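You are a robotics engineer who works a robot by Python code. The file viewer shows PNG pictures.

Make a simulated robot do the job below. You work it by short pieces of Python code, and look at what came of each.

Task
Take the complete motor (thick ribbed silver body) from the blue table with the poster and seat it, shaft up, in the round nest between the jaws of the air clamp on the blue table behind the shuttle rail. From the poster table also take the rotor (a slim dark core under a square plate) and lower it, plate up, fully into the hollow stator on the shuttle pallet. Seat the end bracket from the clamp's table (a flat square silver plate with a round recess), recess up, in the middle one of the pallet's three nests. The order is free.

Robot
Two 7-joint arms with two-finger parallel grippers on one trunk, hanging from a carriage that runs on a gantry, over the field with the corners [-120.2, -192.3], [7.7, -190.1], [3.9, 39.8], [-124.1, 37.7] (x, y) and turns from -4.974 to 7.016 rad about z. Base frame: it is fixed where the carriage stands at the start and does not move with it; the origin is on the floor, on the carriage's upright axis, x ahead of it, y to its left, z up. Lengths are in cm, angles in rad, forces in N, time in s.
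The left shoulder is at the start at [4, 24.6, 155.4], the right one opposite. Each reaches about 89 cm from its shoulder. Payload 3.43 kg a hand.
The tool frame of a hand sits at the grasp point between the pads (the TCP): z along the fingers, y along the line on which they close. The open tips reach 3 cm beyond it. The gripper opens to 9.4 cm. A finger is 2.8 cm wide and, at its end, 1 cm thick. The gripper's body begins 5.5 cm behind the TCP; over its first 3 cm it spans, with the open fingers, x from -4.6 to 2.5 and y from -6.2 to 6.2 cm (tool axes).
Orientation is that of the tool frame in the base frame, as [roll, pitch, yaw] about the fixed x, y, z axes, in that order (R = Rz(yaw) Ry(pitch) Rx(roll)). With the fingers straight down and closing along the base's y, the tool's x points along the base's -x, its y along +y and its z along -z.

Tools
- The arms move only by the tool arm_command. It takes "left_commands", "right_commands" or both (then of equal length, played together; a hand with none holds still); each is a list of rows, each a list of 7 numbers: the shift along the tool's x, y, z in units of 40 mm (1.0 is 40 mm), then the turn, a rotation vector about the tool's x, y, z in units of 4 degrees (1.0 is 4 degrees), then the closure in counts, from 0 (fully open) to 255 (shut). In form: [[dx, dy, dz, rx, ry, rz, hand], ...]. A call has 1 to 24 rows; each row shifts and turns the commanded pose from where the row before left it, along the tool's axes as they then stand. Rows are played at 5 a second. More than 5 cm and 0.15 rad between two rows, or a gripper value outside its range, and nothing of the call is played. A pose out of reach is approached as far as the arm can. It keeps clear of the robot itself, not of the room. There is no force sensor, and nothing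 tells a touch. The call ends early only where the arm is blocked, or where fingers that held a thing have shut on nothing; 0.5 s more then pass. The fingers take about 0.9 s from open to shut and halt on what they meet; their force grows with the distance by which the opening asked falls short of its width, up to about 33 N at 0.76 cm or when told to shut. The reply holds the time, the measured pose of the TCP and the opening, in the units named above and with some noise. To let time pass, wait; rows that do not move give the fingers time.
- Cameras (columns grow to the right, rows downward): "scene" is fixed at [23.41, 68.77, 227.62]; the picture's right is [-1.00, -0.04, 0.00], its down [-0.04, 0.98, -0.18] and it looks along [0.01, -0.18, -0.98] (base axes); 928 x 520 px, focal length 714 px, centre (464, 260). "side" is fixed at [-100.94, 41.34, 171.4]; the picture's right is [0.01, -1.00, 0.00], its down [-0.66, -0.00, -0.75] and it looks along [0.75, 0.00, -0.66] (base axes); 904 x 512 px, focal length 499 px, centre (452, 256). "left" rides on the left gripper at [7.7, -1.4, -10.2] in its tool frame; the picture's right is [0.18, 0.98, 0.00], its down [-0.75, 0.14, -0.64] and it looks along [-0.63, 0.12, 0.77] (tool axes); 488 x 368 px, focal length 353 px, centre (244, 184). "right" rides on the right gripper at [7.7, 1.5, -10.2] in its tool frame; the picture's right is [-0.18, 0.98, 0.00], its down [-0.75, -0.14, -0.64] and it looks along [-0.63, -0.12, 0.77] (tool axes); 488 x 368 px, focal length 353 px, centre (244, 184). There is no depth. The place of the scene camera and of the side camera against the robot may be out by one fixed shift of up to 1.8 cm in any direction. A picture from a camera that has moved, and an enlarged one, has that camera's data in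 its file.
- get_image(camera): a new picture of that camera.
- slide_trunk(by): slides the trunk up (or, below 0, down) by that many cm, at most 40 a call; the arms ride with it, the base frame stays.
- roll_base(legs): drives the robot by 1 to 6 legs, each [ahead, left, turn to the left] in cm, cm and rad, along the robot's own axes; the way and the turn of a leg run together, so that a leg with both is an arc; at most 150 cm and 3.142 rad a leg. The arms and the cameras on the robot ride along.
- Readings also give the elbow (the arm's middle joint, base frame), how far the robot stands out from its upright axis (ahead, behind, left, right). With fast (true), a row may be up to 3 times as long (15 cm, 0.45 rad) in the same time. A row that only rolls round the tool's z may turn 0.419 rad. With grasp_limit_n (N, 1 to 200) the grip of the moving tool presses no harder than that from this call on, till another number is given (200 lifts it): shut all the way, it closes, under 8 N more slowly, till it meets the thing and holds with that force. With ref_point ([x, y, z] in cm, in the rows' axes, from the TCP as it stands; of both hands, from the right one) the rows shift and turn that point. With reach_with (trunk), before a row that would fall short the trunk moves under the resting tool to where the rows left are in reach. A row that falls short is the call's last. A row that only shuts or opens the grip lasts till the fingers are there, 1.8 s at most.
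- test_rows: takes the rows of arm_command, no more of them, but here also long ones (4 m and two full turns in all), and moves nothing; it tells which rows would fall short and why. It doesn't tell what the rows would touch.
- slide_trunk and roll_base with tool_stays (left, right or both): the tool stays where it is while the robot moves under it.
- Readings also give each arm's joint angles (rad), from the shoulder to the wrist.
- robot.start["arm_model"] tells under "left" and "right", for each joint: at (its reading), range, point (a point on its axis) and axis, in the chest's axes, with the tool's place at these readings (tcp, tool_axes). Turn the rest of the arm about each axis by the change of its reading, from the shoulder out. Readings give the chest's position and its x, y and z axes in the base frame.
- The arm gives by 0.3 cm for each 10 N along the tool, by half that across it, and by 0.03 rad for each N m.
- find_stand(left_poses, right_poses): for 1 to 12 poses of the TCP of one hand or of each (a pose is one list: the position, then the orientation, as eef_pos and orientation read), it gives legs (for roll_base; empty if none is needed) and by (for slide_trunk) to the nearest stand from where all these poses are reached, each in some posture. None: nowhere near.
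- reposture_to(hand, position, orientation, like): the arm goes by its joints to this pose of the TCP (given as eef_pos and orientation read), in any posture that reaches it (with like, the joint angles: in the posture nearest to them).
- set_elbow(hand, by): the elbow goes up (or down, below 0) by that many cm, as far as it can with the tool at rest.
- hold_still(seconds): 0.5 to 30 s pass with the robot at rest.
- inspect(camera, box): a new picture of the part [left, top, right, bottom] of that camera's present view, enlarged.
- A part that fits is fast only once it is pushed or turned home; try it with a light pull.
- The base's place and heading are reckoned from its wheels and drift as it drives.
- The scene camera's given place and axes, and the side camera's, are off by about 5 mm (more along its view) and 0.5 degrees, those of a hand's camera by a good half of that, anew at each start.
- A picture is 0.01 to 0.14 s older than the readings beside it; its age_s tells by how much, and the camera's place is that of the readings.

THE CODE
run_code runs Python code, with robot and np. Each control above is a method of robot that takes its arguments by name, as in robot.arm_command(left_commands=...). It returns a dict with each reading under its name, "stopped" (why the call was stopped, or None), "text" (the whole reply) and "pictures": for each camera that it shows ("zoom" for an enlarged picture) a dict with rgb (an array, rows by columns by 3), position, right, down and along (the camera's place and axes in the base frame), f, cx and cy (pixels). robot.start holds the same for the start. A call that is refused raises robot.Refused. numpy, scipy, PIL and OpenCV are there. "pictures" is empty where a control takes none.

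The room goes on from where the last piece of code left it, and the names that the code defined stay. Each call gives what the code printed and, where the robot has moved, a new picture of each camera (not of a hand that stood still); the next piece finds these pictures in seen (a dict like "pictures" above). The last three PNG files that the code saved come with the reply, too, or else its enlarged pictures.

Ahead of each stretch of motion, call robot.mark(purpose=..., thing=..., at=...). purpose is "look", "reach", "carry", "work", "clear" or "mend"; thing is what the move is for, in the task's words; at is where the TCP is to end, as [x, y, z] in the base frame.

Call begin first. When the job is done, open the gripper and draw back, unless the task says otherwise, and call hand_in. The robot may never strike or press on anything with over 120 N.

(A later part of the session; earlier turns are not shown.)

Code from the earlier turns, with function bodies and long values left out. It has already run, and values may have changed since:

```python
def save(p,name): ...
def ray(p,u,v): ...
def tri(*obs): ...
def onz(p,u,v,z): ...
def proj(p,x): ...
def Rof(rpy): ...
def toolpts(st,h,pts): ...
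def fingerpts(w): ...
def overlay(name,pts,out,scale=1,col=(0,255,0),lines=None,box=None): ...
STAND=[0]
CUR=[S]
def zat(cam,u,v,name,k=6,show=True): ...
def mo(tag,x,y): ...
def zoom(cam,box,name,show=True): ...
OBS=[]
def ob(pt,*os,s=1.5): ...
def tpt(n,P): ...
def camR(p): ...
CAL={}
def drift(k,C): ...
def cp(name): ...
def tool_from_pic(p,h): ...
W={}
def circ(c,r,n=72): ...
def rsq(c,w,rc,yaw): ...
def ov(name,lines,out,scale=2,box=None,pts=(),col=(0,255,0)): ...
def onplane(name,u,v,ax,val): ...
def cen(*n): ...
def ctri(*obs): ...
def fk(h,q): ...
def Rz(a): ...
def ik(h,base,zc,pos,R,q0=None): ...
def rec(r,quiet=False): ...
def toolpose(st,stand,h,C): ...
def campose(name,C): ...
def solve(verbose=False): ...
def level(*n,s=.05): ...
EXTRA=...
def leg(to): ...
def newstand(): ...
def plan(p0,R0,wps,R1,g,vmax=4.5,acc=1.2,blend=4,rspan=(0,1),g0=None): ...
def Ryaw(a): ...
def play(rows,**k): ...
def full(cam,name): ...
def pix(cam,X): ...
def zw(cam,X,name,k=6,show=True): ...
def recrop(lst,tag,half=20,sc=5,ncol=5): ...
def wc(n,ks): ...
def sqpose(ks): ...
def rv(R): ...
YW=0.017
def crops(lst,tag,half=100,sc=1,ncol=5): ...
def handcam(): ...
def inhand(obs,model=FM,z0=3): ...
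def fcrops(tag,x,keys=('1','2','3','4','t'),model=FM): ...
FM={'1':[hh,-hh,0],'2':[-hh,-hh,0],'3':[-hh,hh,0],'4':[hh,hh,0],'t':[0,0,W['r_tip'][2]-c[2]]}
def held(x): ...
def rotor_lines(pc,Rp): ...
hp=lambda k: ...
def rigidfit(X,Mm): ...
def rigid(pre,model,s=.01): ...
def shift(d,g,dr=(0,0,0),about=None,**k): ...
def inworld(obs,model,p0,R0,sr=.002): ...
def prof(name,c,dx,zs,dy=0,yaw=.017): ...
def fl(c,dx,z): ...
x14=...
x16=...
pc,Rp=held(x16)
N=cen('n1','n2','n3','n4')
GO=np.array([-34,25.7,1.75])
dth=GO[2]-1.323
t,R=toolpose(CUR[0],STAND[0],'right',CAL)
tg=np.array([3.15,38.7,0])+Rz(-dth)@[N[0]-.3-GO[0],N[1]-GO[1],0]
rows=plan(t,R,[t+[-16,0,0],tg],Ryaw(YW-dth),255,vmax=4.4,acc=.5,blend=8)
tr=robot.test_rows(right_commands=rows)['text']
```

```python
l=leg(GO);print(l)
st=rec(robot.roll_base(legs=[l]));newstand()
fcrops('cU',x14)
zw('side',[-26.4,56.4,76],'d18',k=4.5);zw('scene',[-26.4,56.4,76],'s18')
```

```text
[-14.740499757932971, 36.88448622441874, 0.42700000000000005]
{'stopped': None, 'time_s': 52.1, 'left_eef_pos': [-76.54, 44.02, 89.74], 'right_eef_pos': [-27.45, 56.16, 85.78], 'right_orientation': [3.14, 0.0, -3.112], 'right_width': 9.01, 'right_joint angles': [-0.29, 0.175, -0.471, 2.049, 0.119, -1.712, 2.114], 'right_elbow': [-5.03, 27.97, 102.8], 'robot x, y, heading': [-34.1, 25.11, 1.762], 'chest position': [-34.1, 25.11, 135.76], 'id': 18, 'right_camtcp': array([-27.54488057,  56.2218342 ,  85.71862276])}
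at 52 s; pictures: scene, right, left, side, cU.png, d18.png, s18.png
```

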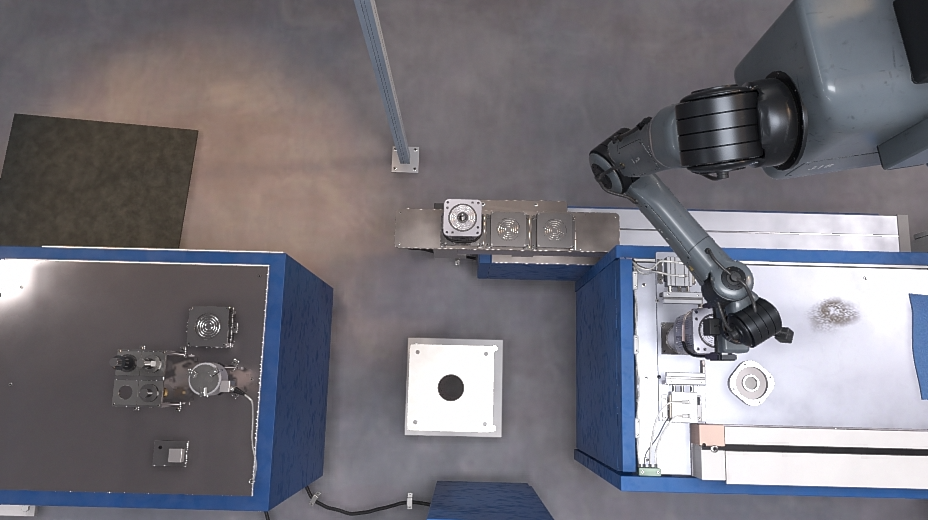

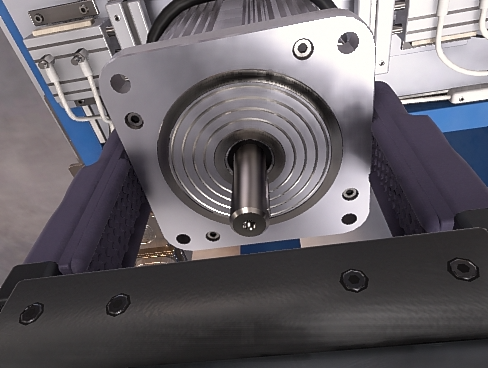

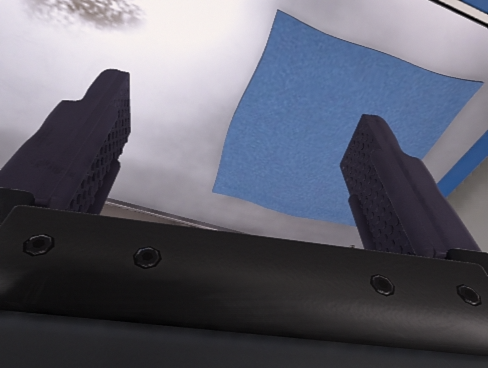

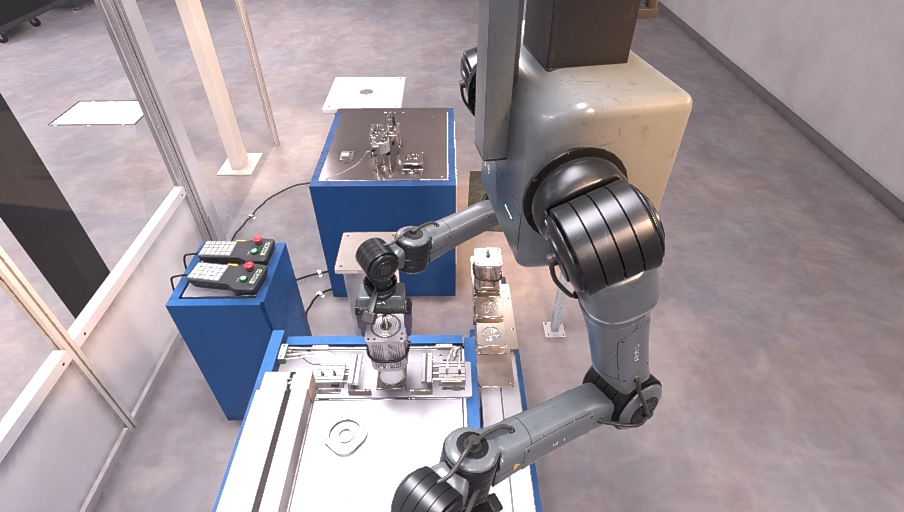

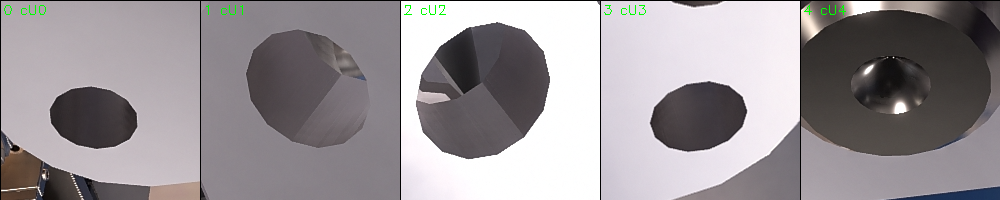

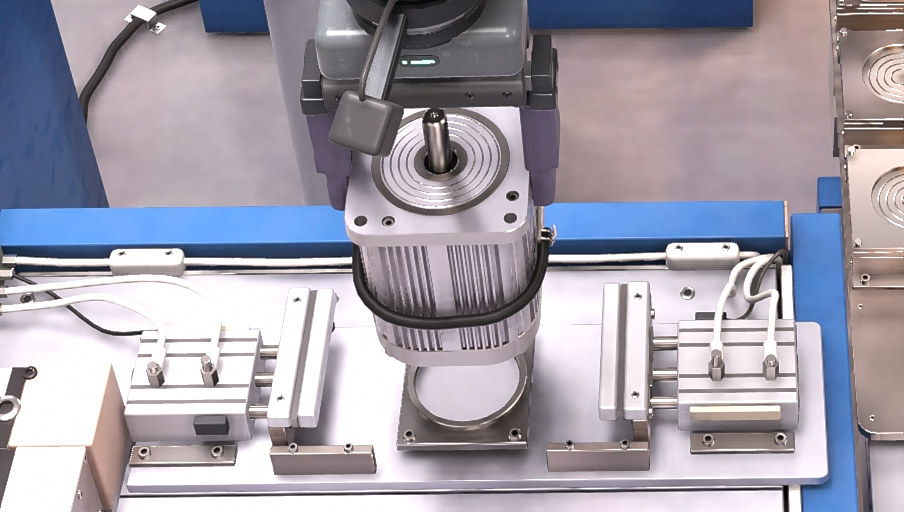

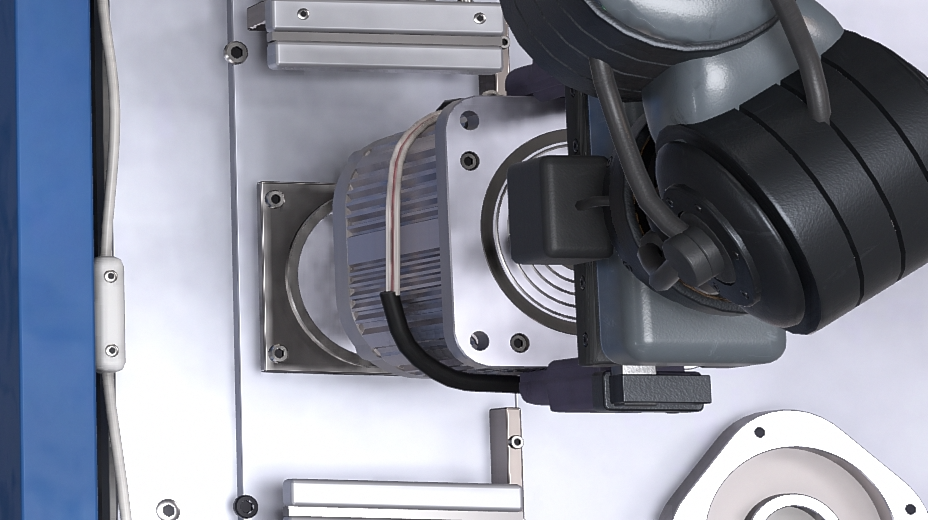

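```python
nk=['n1','n2','n3','n4'];bk=['b1','b2','b3','b4'];pk=['p1','p2','p3','p4']
recrop([('s18',470,120),('s18',480,341),('d18',510,218),('d18',361,221),('d18',434,117)]+wc('s_ne',nk)+[('d18',470,95)]+wc('d_ne',nk)+[('d18',507,95)]+wc('s_br',bk)+[('d18',344,98)]+wc('d_br',bk),'cV')
ov('s_ne',[circ([N[0],N[1],65.55],2.98),circ([N[0],N[1],65.55],3.32)],'o1.png',4,[340,150,590,370])
ov('d_ne',[circ([N[0],N[1],65.55],2.98),circ([N[0],N[1],65.55],3.32)],'o2.png',4,[340,150,570,370])
```

```text
at 52 s; pictures: cV.png, o1.png, o2.png
```

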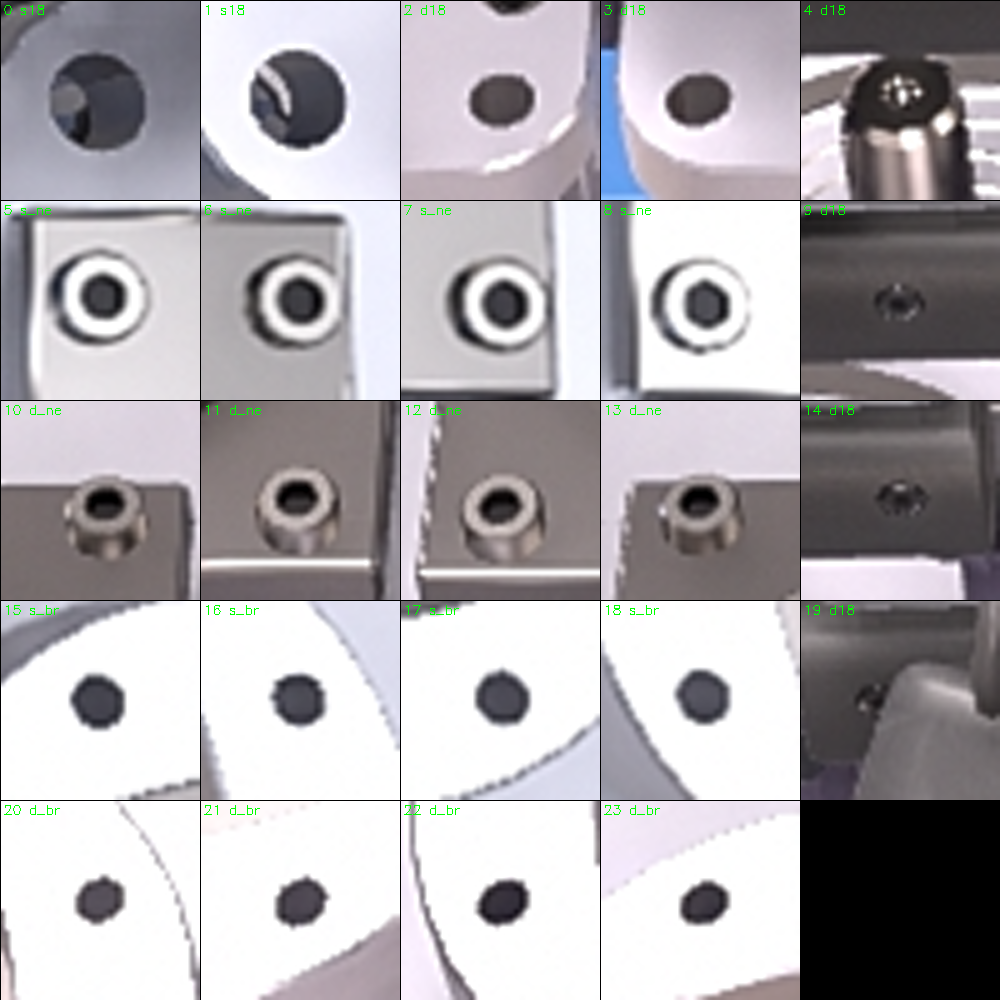

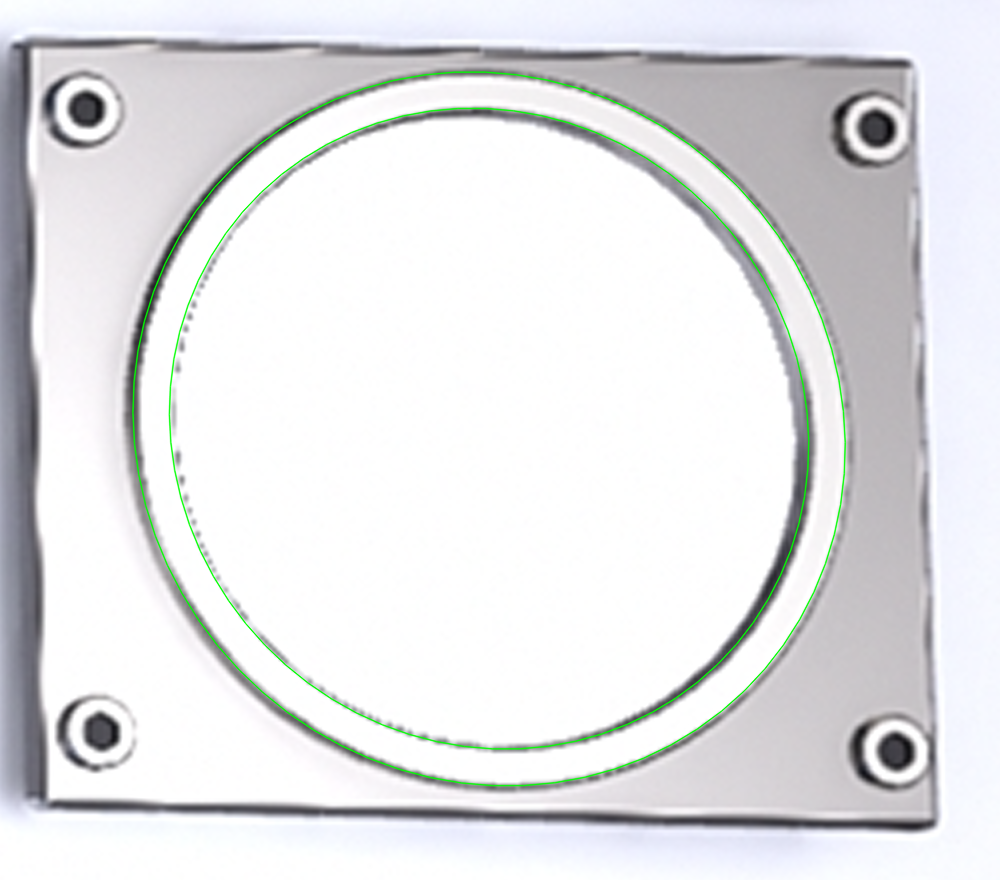

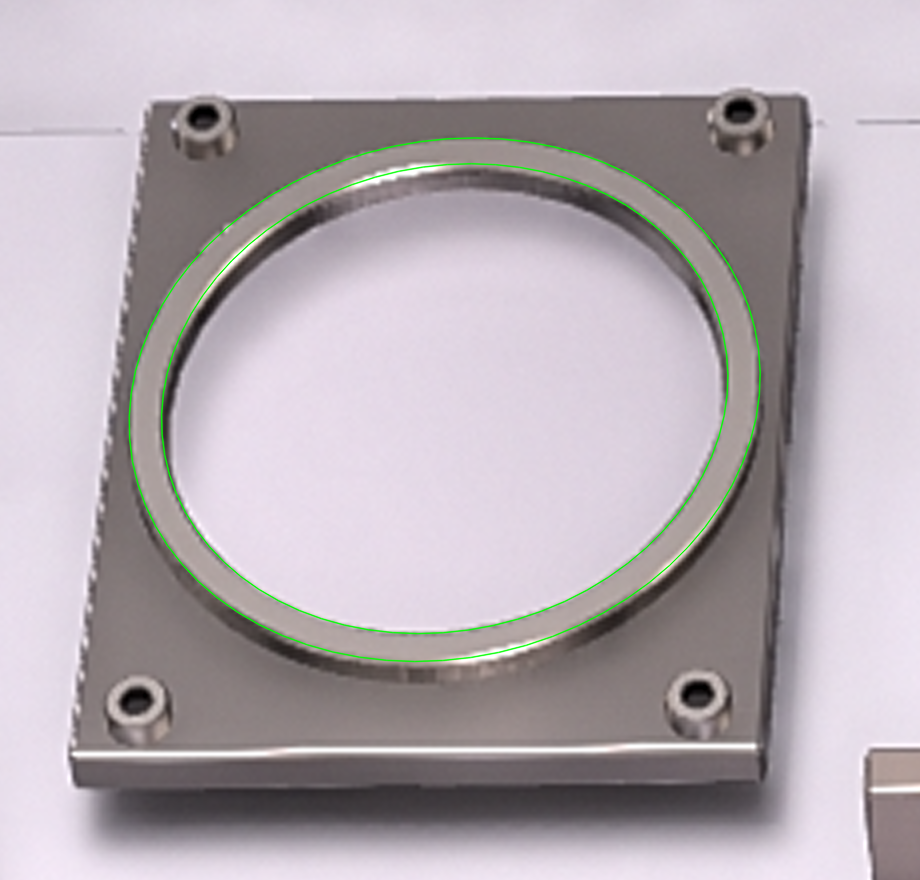

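```python
RINGpx=[(n,*proj(cp(n),[N[0],N[1],65.55])) for n in('s_ne','d_ne')]
OBS[:]=[o for o in OBS if o[0] not in nk+bk]
for k,a,b in zip(nk+bk,[(103,296),(302,301),(505,305),(706,304),(98,702),(299,699),(502,698),(702,696)],[(104,505),(297,497),(499,506),(699,503),(100,900),(301,901),(503,902),(704,903)]): ob(k,mo('cV',*a),mo('cV',*b),s=.6)
o18=[('1',mo('cU',94,118)),('2',mo('cU',308,89)),('3',mo('cU',483,91)),('4',mo('cU',699,117)),('t',mo('cU',890,85))]
x18=inhand(o18,FM);pc,Rp=held(x18)
for k,o in o18: ob('h18_'+k,o,s=2);W['h18_'+k]=hp(k)
for k,a in[('1',(98,103)),('4',(298,100)),('2',(502,100)),('3',(699,99)),('t',(900,93))]: ob('h18_'+k,mo('cV',*a),s=.6)
ob(('right','s2',-1),mo('cV',899,303),s=.7);ob(('right','s1',-1),mo('cV',902,499),s=.7)
EXTRA.append(rigid('h18_',FM))
sd=solve()
pc,Rp=rigidfit([W['h18_'+k] for k in FM],list(FM.values()));RING=ctri(*RINGpx)[0];N=cen(*nk)
foot=pc+Rp@[0,0,-11.8]
print('flange',pc.round(3),rv(Rp),'foot',foot.round(3),'ring',RING,N.round(3),'d',(RING-foot).round(3))
def motor_lines(pc,Rp): return [pc+L@Rp.T for L in [rsq([0,0,0],8.96,.9,0),rsq([0,0,-11.65],8.66,2.7,0)]]
ov('d18',motor_lines(pc,Rp),'o1.png',3,[320,90,580,460]);ov('s18',motor_lines(pc,Rp),'o2.png',3,[240,70,600,420])
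```

```text
in hand (upright axes) pos [-0.151 -0.009 -0.723] rot [ 0.0026 -0.0464 -0.0013] res 1.9
rms 0.23 bad []
scene [ 0.2426  0.1309 -0.1941 -0.0074 -0.0004 -0.0008] +- [0.351 0.298 0.425 0.001 0.002 0.002]
side [0.1981 0.1086 0.5449 0.0032 0.0002 0.0022] +- [0.306 0.327 0.466 0.001 0.001 0.001]
left [-0.0223  0.1924  0.1157  0.0049 -0.0005 -0.0016] +- [0.018 0.056 0.068 0.002 0.001 0.001]
right [-0.2199 -0.1871  0.1038  0.0051 -0.0032 -0.0031] +- [0.017 0.055 0.068 0.001 0.001 0.001]
shift [-1.3161 -0.3398 -0.7813] +- [0.385 0.322 0.423]
('st', 1) [-0.035  -0.1085  0.0009] +- [0.156 0.147 0.003]
('st', 2) [ 0.1081 -0.2029  0.0008] +- [0.106 0.11  0.002]
('st', 3) [ 0.204  -0.1224  0.0018] +- [0.166 0.145 0.004]
flange [-27.5    56.068  85.014] [ 0.0045 -0.0452  0.0302] foot [-26.968  56.129  73.226] ring [-26.42  56.41  65.57] [-26.443  56.417  65.514] d [ 0.548  0.281 -7.656]
at 52 s; pictures: o1.png, o2.png
```

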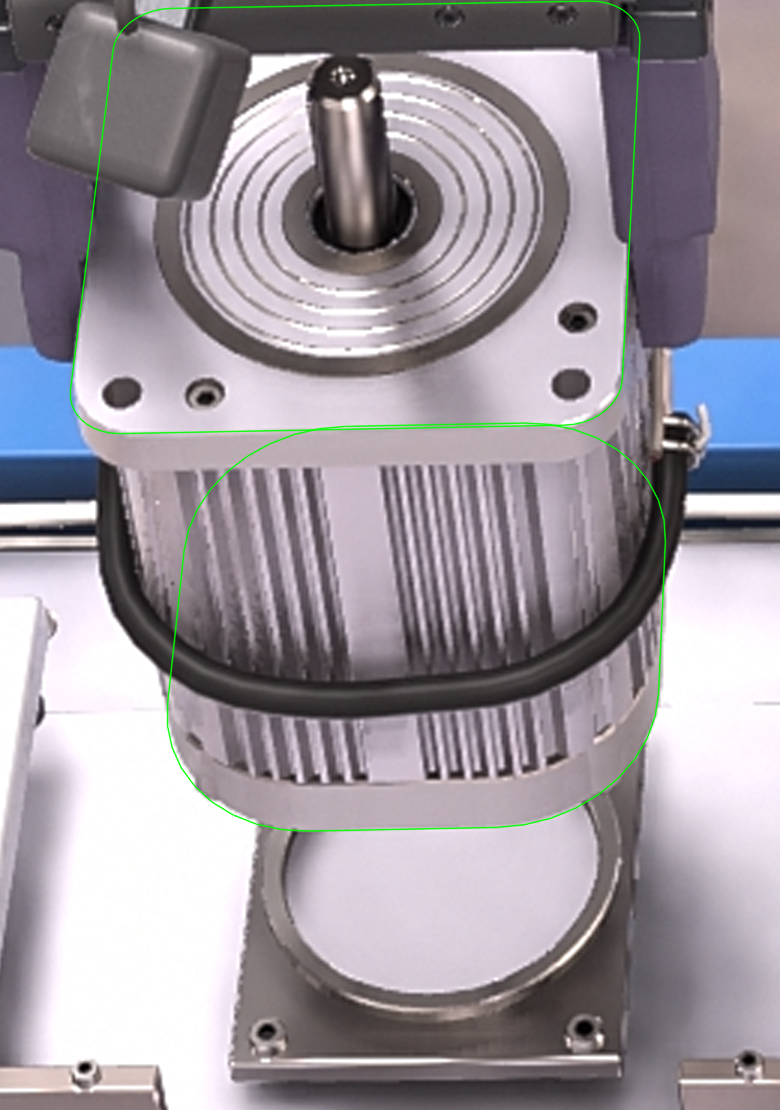

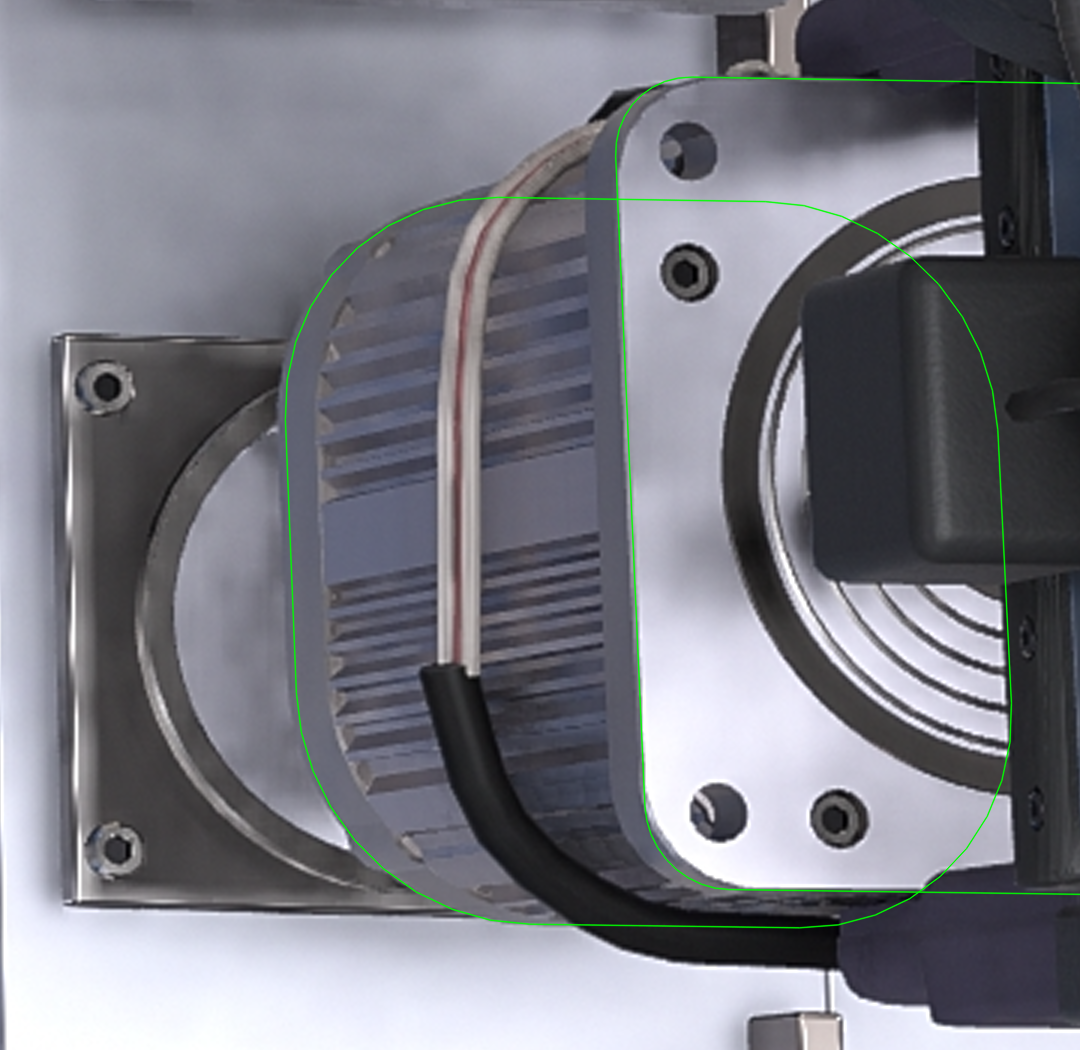

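```python
RING=np.array([-26.43,56.415,65.56])
D=rv(Rz(.018)@Rp.T)
st=shift([RING[0]-foot[0],RING[1]-foot[1],-6.7],255,dr=D,about=foot,acc=.4,vmax=1.6)
fcrops('cW',x14)
zw('side',[-26.4,56.4,73],'d19',show=False);zw('scene',[-26.4,56.4,73],'s19',show=False)
pc,Rp=held(x18);print(pc,rv(Rp))
recrop(wc('s19',[hp('1'),hp('4')])+wc('d19',[hp('2'),hp('3'),hp('t')]),'cX')
```

```text
{'stopped': None, 'time_s': 54.3, 'left_eef_pos': [-76.5, 44.03, 89.73], 'right_eef_pos': [-26.27, 56.7, 79.05], 'right_orientation': [-3.139, -0.043, -3.126], 'right_width': 9.01, 'right_joint angles': [-0.344, 0.077, -0.342, 1.874, 0.115, -1.503, 1.979], 'right_elbow': [-7.71, 25.64, 102.9], "right joints allow a turn about the tool's z of": [2.269, -6.283], 'robot x, y, heading': [-34.13, 25.09, 1.762], 'chest position': [-34.09, 25.11, 135.76], 'id': 19, 'right_camtcp': array([-26.28513906,  56.69919161,  79.19535286])}
[-26.3109405   56.57738048  78.40720384] [ 0.0006 -0.0031  0.0148]
at 54 s; pictures: scene, right, side, cW.png, cX.png
```

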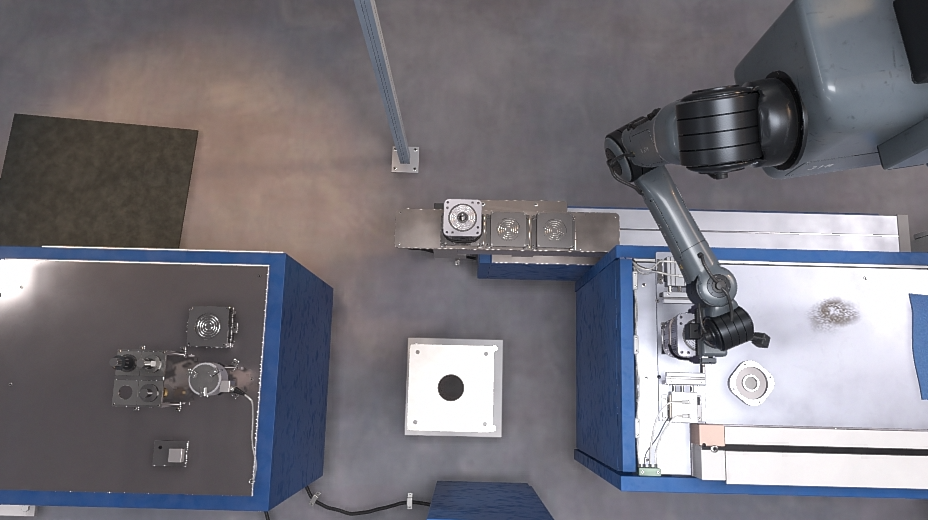

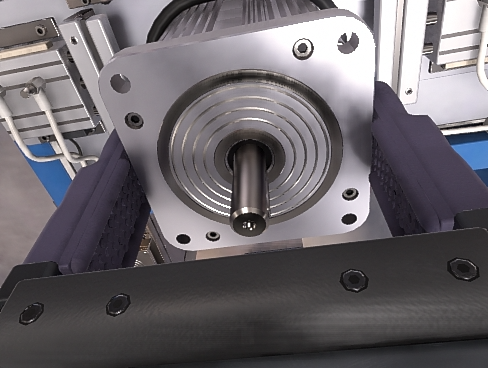

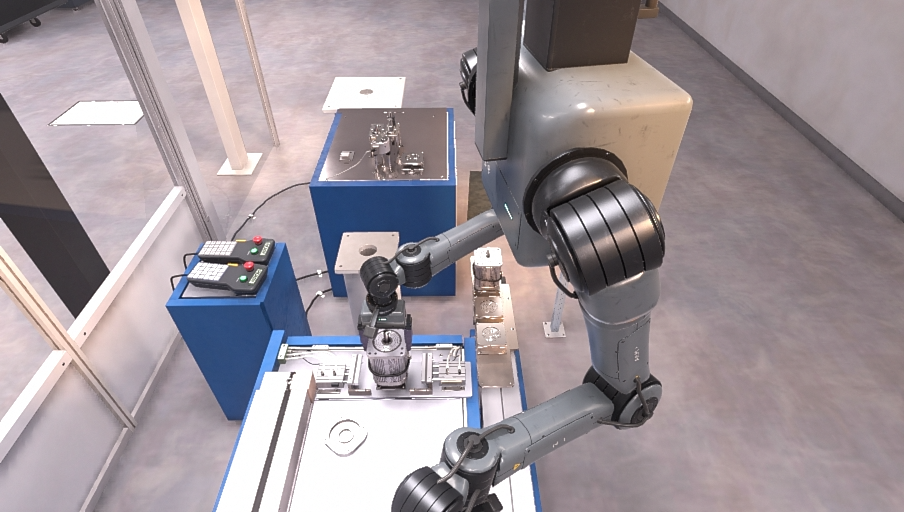

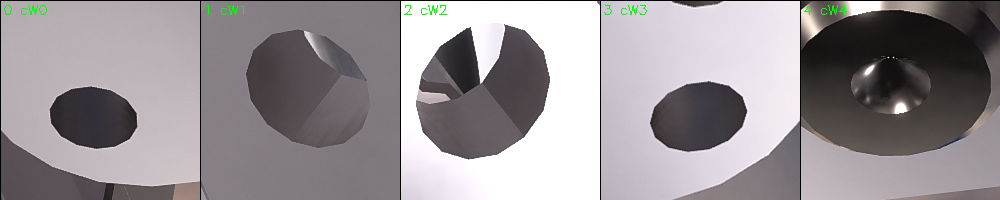

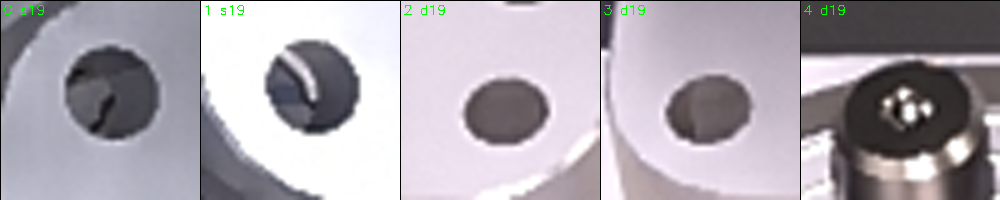

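```python
pc,Rp=inworld([('1',mo('cX',112,93)),('4',mo('cX',313,87)),('2',mo('cX',507,111)),('3',mo('cX',709,109)),('t',mo('cX',906,107))],FM,*held(x18))
foot=pc+Rp@[0,0,-11.65];print('d',(RING-foot).round(3))
ov('d19',motor_lines(pc,Rp),'o1.png',3,[300,60,620,460]);ov('s19',motor_lines(pc,Rp),'o2.png',3,[280,90,620,430])
```

```text
world [-26.394  56.51   78.417] [ 0.0003 -0.0031  0.0144] res 0.8
d [-0.072 -0.099 -1.207]
at 54 s; pictures: o1.png, o2.png
```

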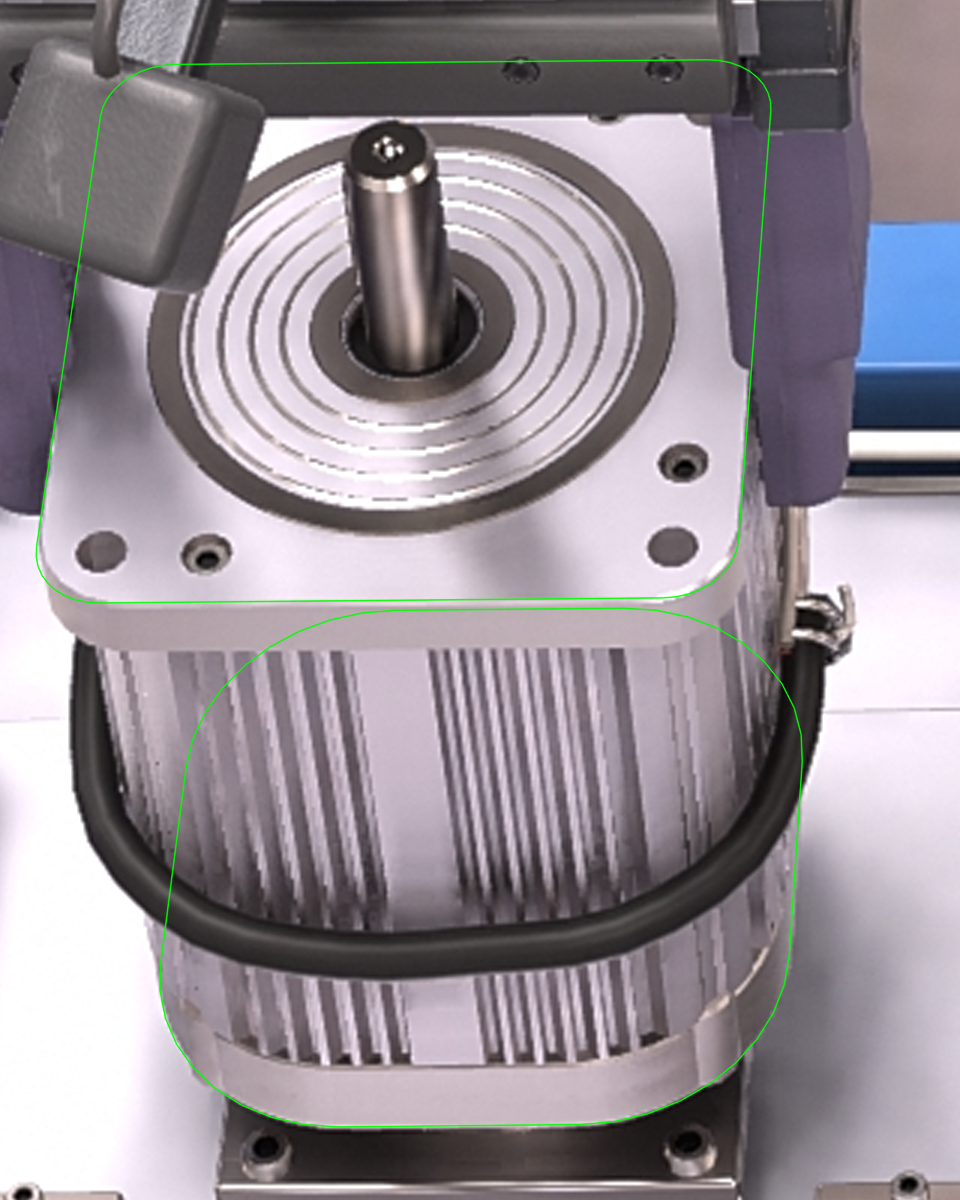

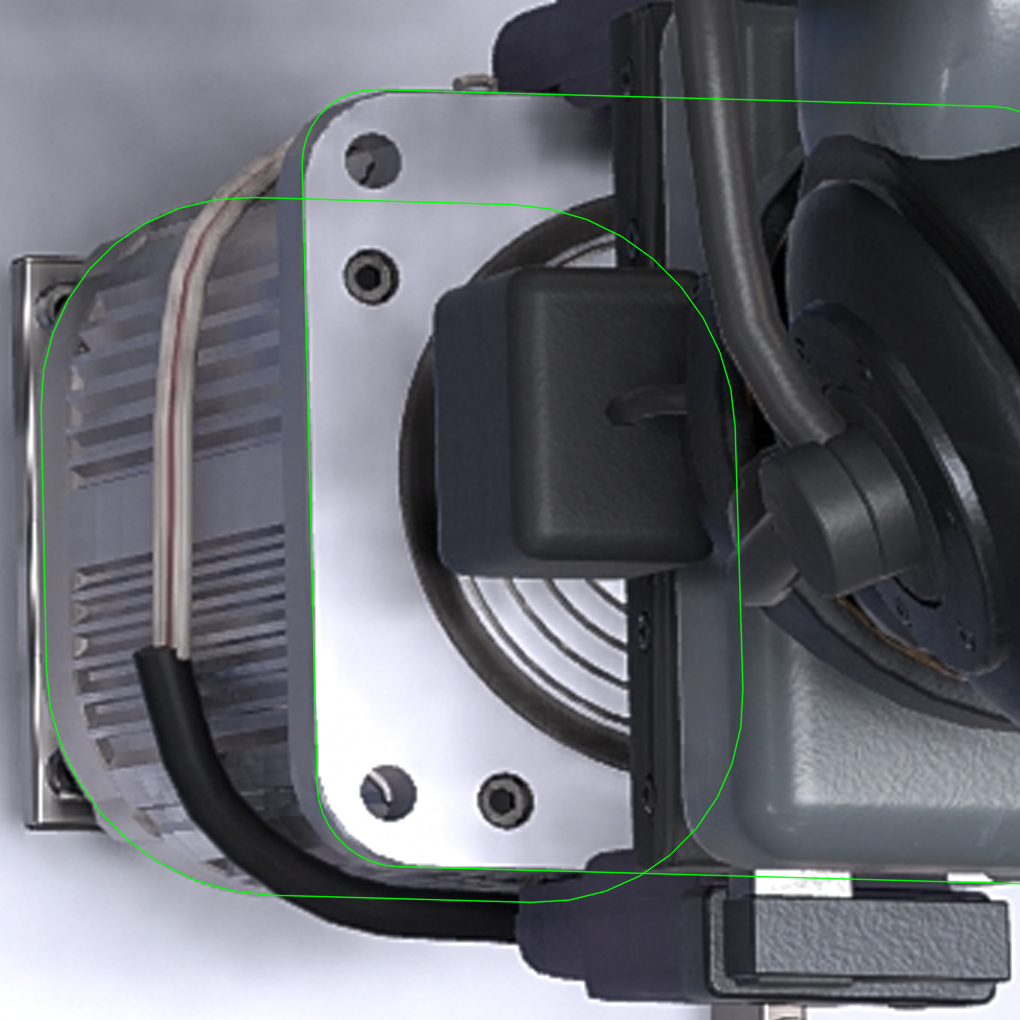

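```python
t,R=toolpose(CUR[0],STAND[0],'right',CAL)
d=np.array([-.07,-.10,0])
st=play(plan(t,R,[t+d+[0,0,-.3],t+d+[0,0,-1.65]],R,255,vmax=.3,acc=.15,blend=.1))
fcrops('cY',x14)
zw('side',[-26.4,56.4,72],'d20',show=False);zw('scene',[-26.4,56.4,72],'s20',show=False)
pc,Rp=RING+[0,0,11.65],Rz(.016)
recrop(wc('s20',[hp('1'),hp('4')])+wc('d20',[hp('2'),hp('3'),hp('t')]),'cZ')
ov('d20',motor_lines(pc,Rp),'o1.png',3,[300,60,620,470])
```

```text
{'stopped': None, 'time_s': 55.8, 'left_eef_pos': [-76.49, 44.07, 89.69], 'right_eef_pos': [-26.43, 56.62, 78.59], 'right_orientation': [-3.126, -0.033, -3.13], 'right_width': 9.0, 'right_joint angles': [-0.333, 0.077, -0.353, 1.848, 0.122, -1.504, 1.984], 'right_elbow': [-7.85, 26.04, 103.02], "right joints allow a turn about the tool's z of": [2.094, -6.283], 'robot x, y, heading': [-34.13, 25.09, 1.762], 'chest position': [-34.14, 25.22, 135.9], 'id': 20, 'right_camtcp': array([-26.58355409,  56.62361198,  78.54781449])}
at 56 s; pictures: scene, right, side, cY.png, cZ.png, o1.png
```

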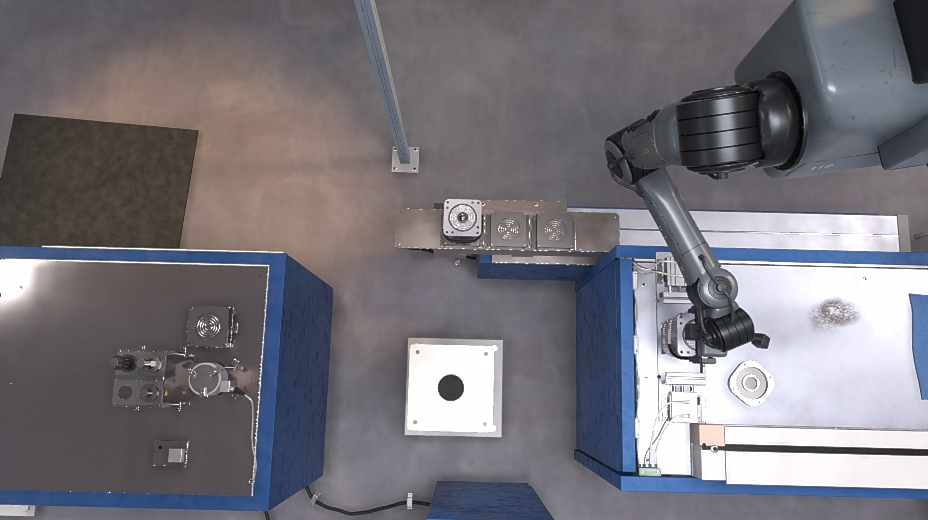

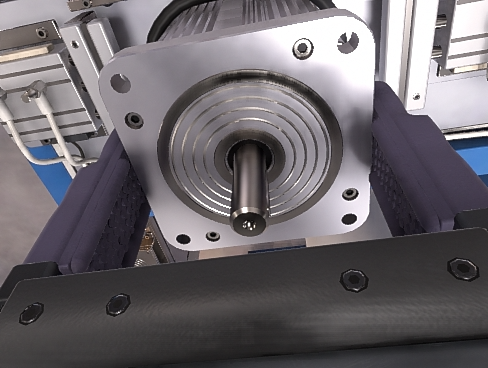

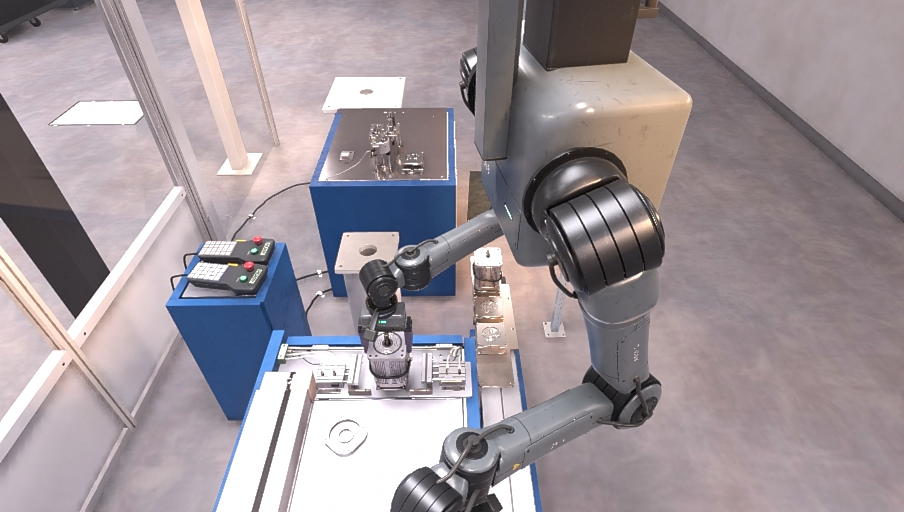

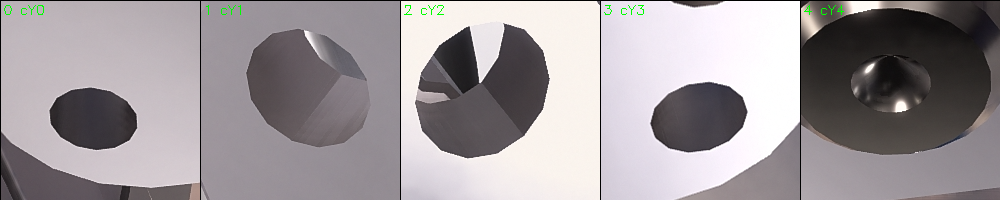

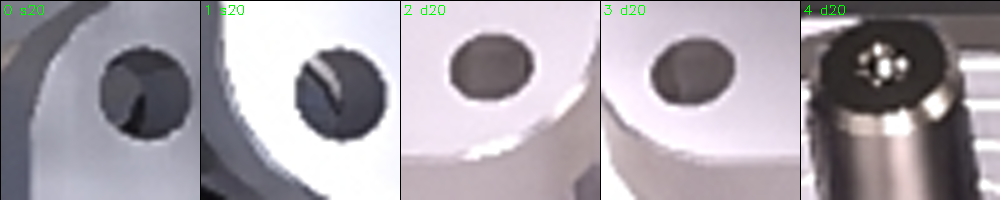

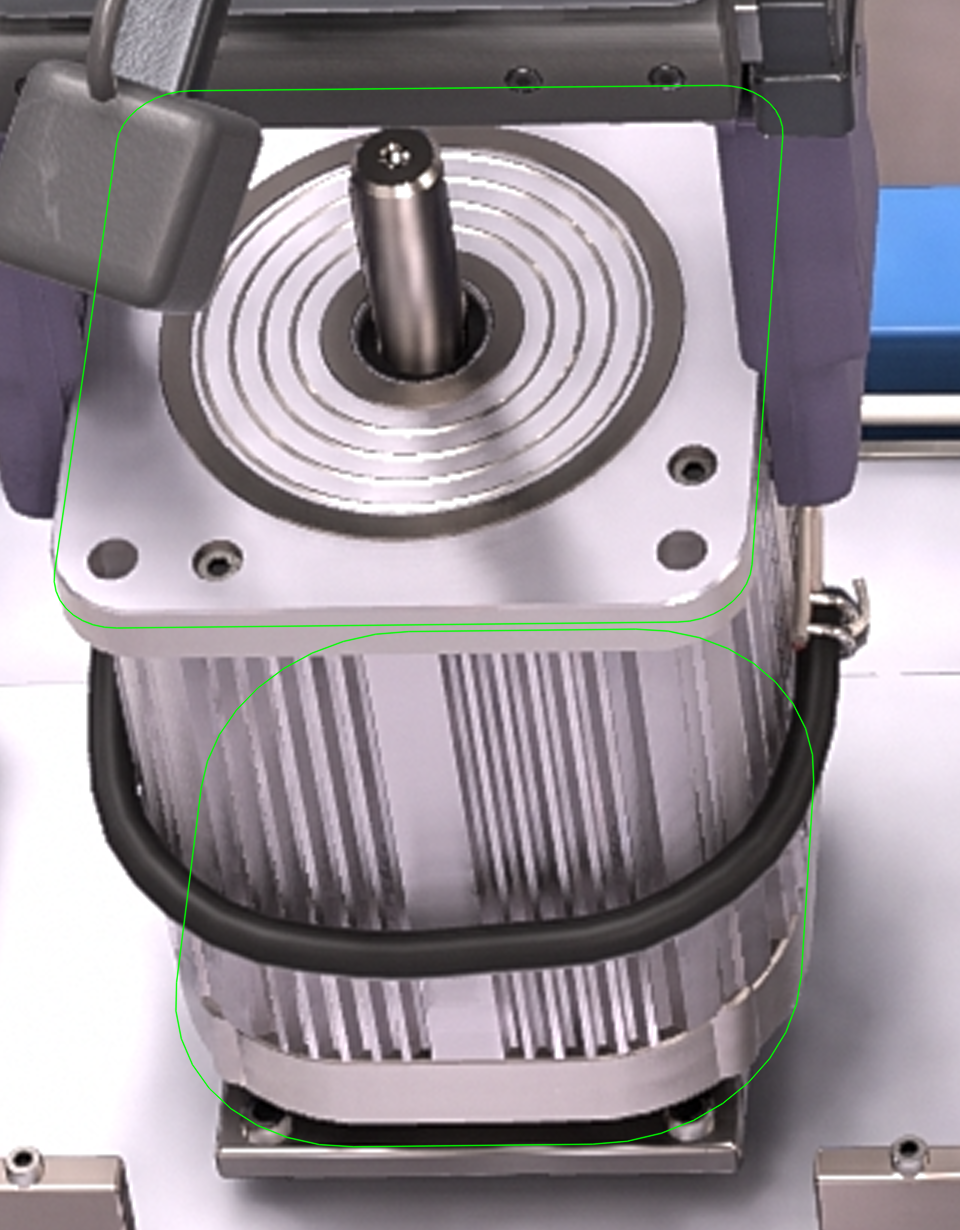

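```python
x20=inhand([('1',mo('cY',93,119)),('2',mo('cY',309,88)),('3',mo('cY',482,90)),('4',mo('cY',699,118)),('t',mo('cY',890,84))],FM)
print(held(x20)[0],rv(held(x20)[1]))
pc,Rp=inworld([('1',mo('cZ',146,94)),('4',mo('cZ',341,94)),('2',mo('cZ',492,67)),('3',mo('cZ',693,71)),('t',mo('cZ',881,66))],FM,*held(x20))
foot=pc+Rp@[0,0,-11.65];print('d',(RING-foot).round(3))
ov('d20',motor_lines(pc,Rp),'o1.png',4,[340,330,590,470]);ov('s20',motor_lines(pc,Rp),'o2.png',4,[270,130,420,410])
print('table z',ctri(('s_clamp',227,349),('d18',28,300)),ctri(('s_clamp',227,349),('d_clamp',38,68)))
print(cen(*bk))
```

```text
in hand (upright axes) pos [-0.151 -0.009 -0.722] rot [ 0.0021 -0.0491 -0.0015] res 2.5
[-26.53336945  56.48972889  77.85220302] [-0.0131 -0.0152  0.0131]
world [-26.54   56.424  77.791] [-0.0132 -0.0152  0.0131] res 0.7
d [-0.068  0.143 -0.583]
table z (array([-21.03,  73.1 ,  68.79]), [8.34, 8.34]) (array([-21.02,  73.11,  68.86]), [8.35, 8.35])
[-42.38516105  65.63874727  65.06684348]
at 56 s; pictures: o1.png, o2.png
```

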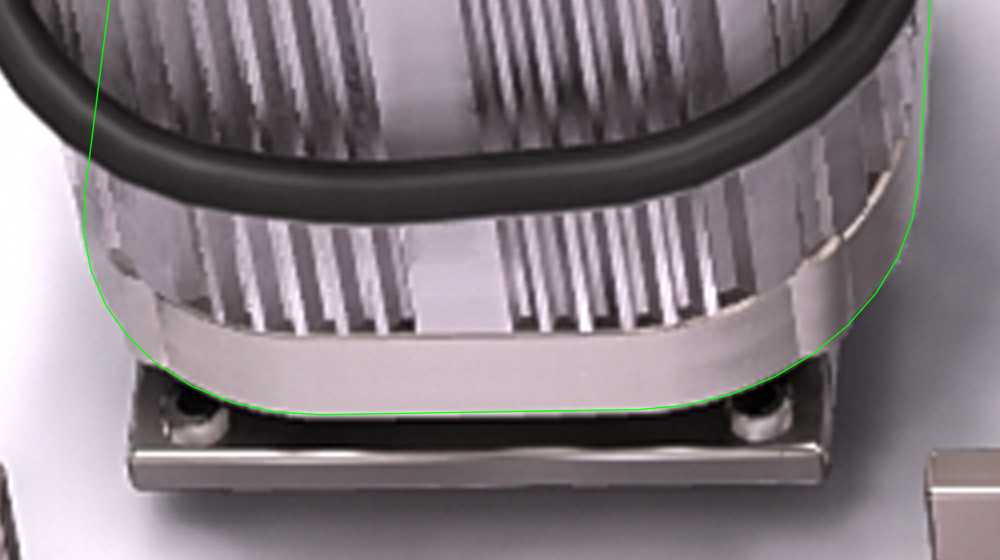

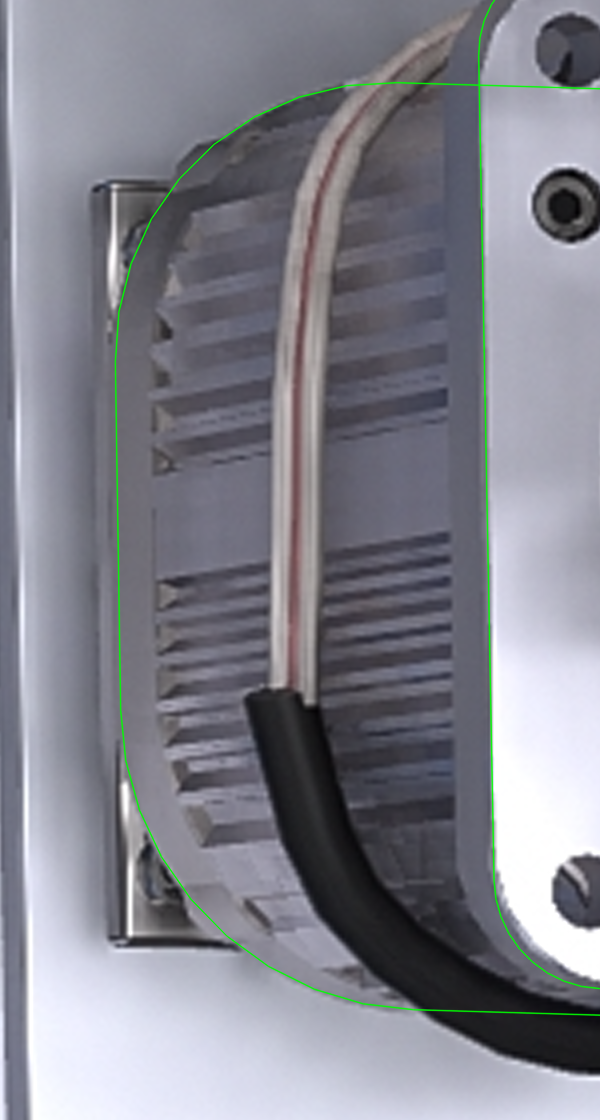

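```python
robot.mark(purpose='mend',thing='complete motor',at=[-26.4,56.6,77.95])
st=shift([-.02,.03,1.15],255,acc=.3)
def mlook(tag):
    global pc,Rp
    fcrops(tag+'h',x14)
    zw('side',[-26.4,56.4,72],'d'+tag,show=False);zw('scene',[-26.4,56.4,72],'s'+tag,show=False)
    pc,Rp=held(x20);print(pc,rv(Rp))
    recrop(wc('s'+tag,[hp('1'),hp('4')])+wc('d'+tag,[hp('2'),hp('3'),hp('t')]),tag+'w')
mlook('21')
```

```text
{'stopped': None, 'time_s': 56.6, 'left_eef_pos': [-76.48, 44.03, 89.73], 'right_eef_pos': [-26.28, 56.35, 78.57], 'right_orientation': [3.141, -0.044, -3.129], 'right_width': 8.97, 'right_joint angles': [-0.349, 0.077, -0.347, 1.864, 0.122, -1.487, 1.976], 'right_elbow': [-7.37, 25.57, 103.15], "right joints allow a turn about the tool's z of": [2.269, -6.283], 'robot x, y, heading': [-34.13, 25.1, 1.762], 'chest position': [-34.21, 25.12, 135.78], 'id': 21, 'right_camtcp': array([-26.50164224,  56.30528508,  78.42878146])}
[-26.4242188   56.20693858  77.7842456 ] [ 0.0025 -0.0051  0.0128]
at 57 s; pictures: scene, side, 21h.png, 21w.png
```

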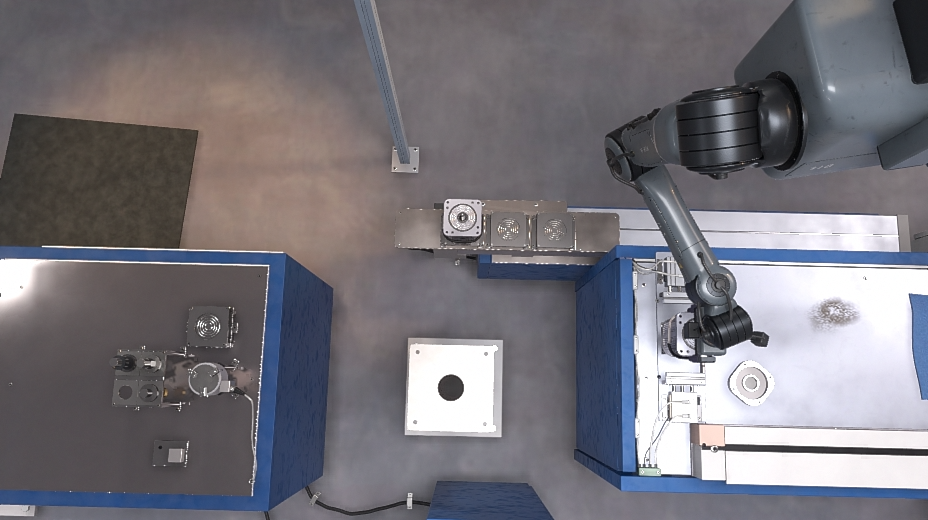

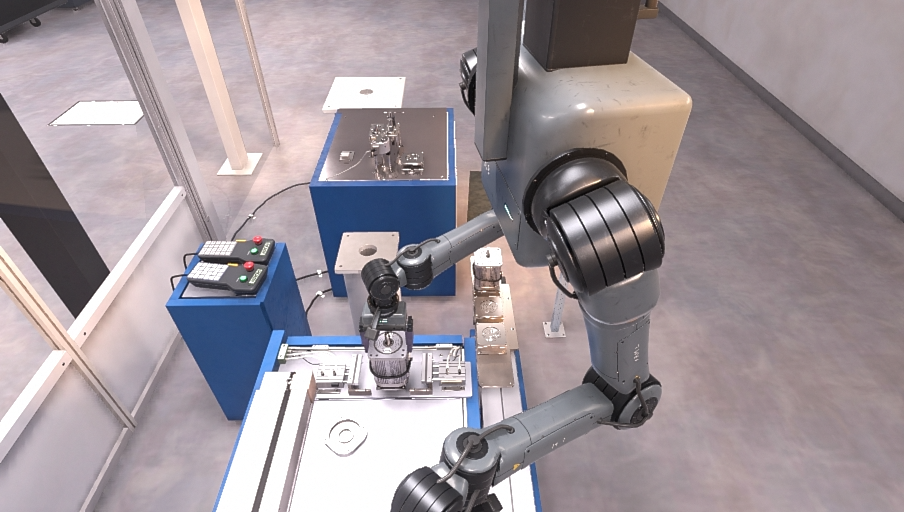

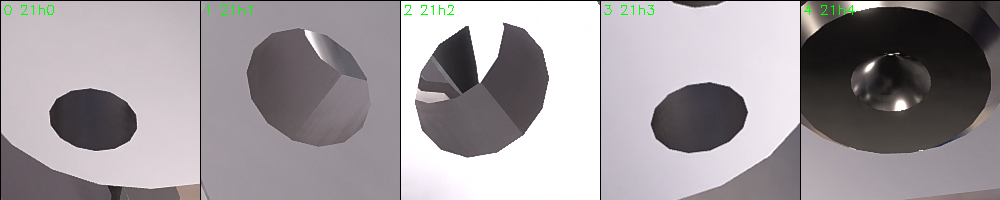

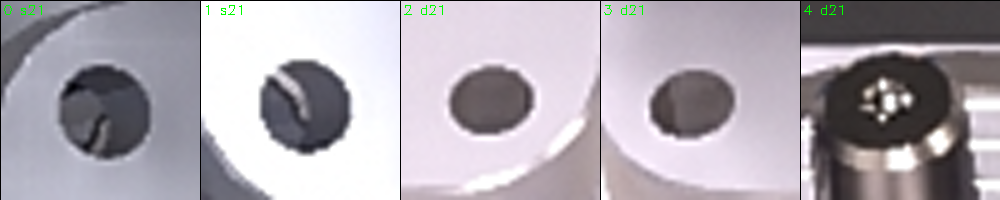

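```python
def msolve(tag,h,w):
    global pc,Rp,foot,xh
    xh=inhand([(k,mo(tag+'h',*a)) for k,a in zip('1234t',h)],FM)
    pc,Rp=inworld([(k,mo(tag+'w',*a)) for k,a in zip('1423t',w)],FM,*held(xh))
    foot=pc+Rp@[0,0,-11.65];print('ring - foot',(RING-foot).round(3))
msolve('21',[(93,120),(309,87),(482,89),(699,118),(891,82)],[(105,111),(306,107),(492,100),(693,104),(886,100)])
ov('d21',motor_lines(pc,Rp),'o1.png',4,[340,330,590,470]);ov('s21',motor_lines(pc,Rp),'o2.png',4,[270,130,420,410])
```

```text
in hand (upright axes) pos [-0.154 -0.008 -0.723] rot [ 0.0005 -0.0514 -0.0019] res 2.2
world [-26.449  56.275  77.83 ] [ 0.0002 -0.0074  0.0132] res 1.1
ring - foot [-0.067  0.137 -0.621]
at 57 s; pictures: o1.png, o2.png
```

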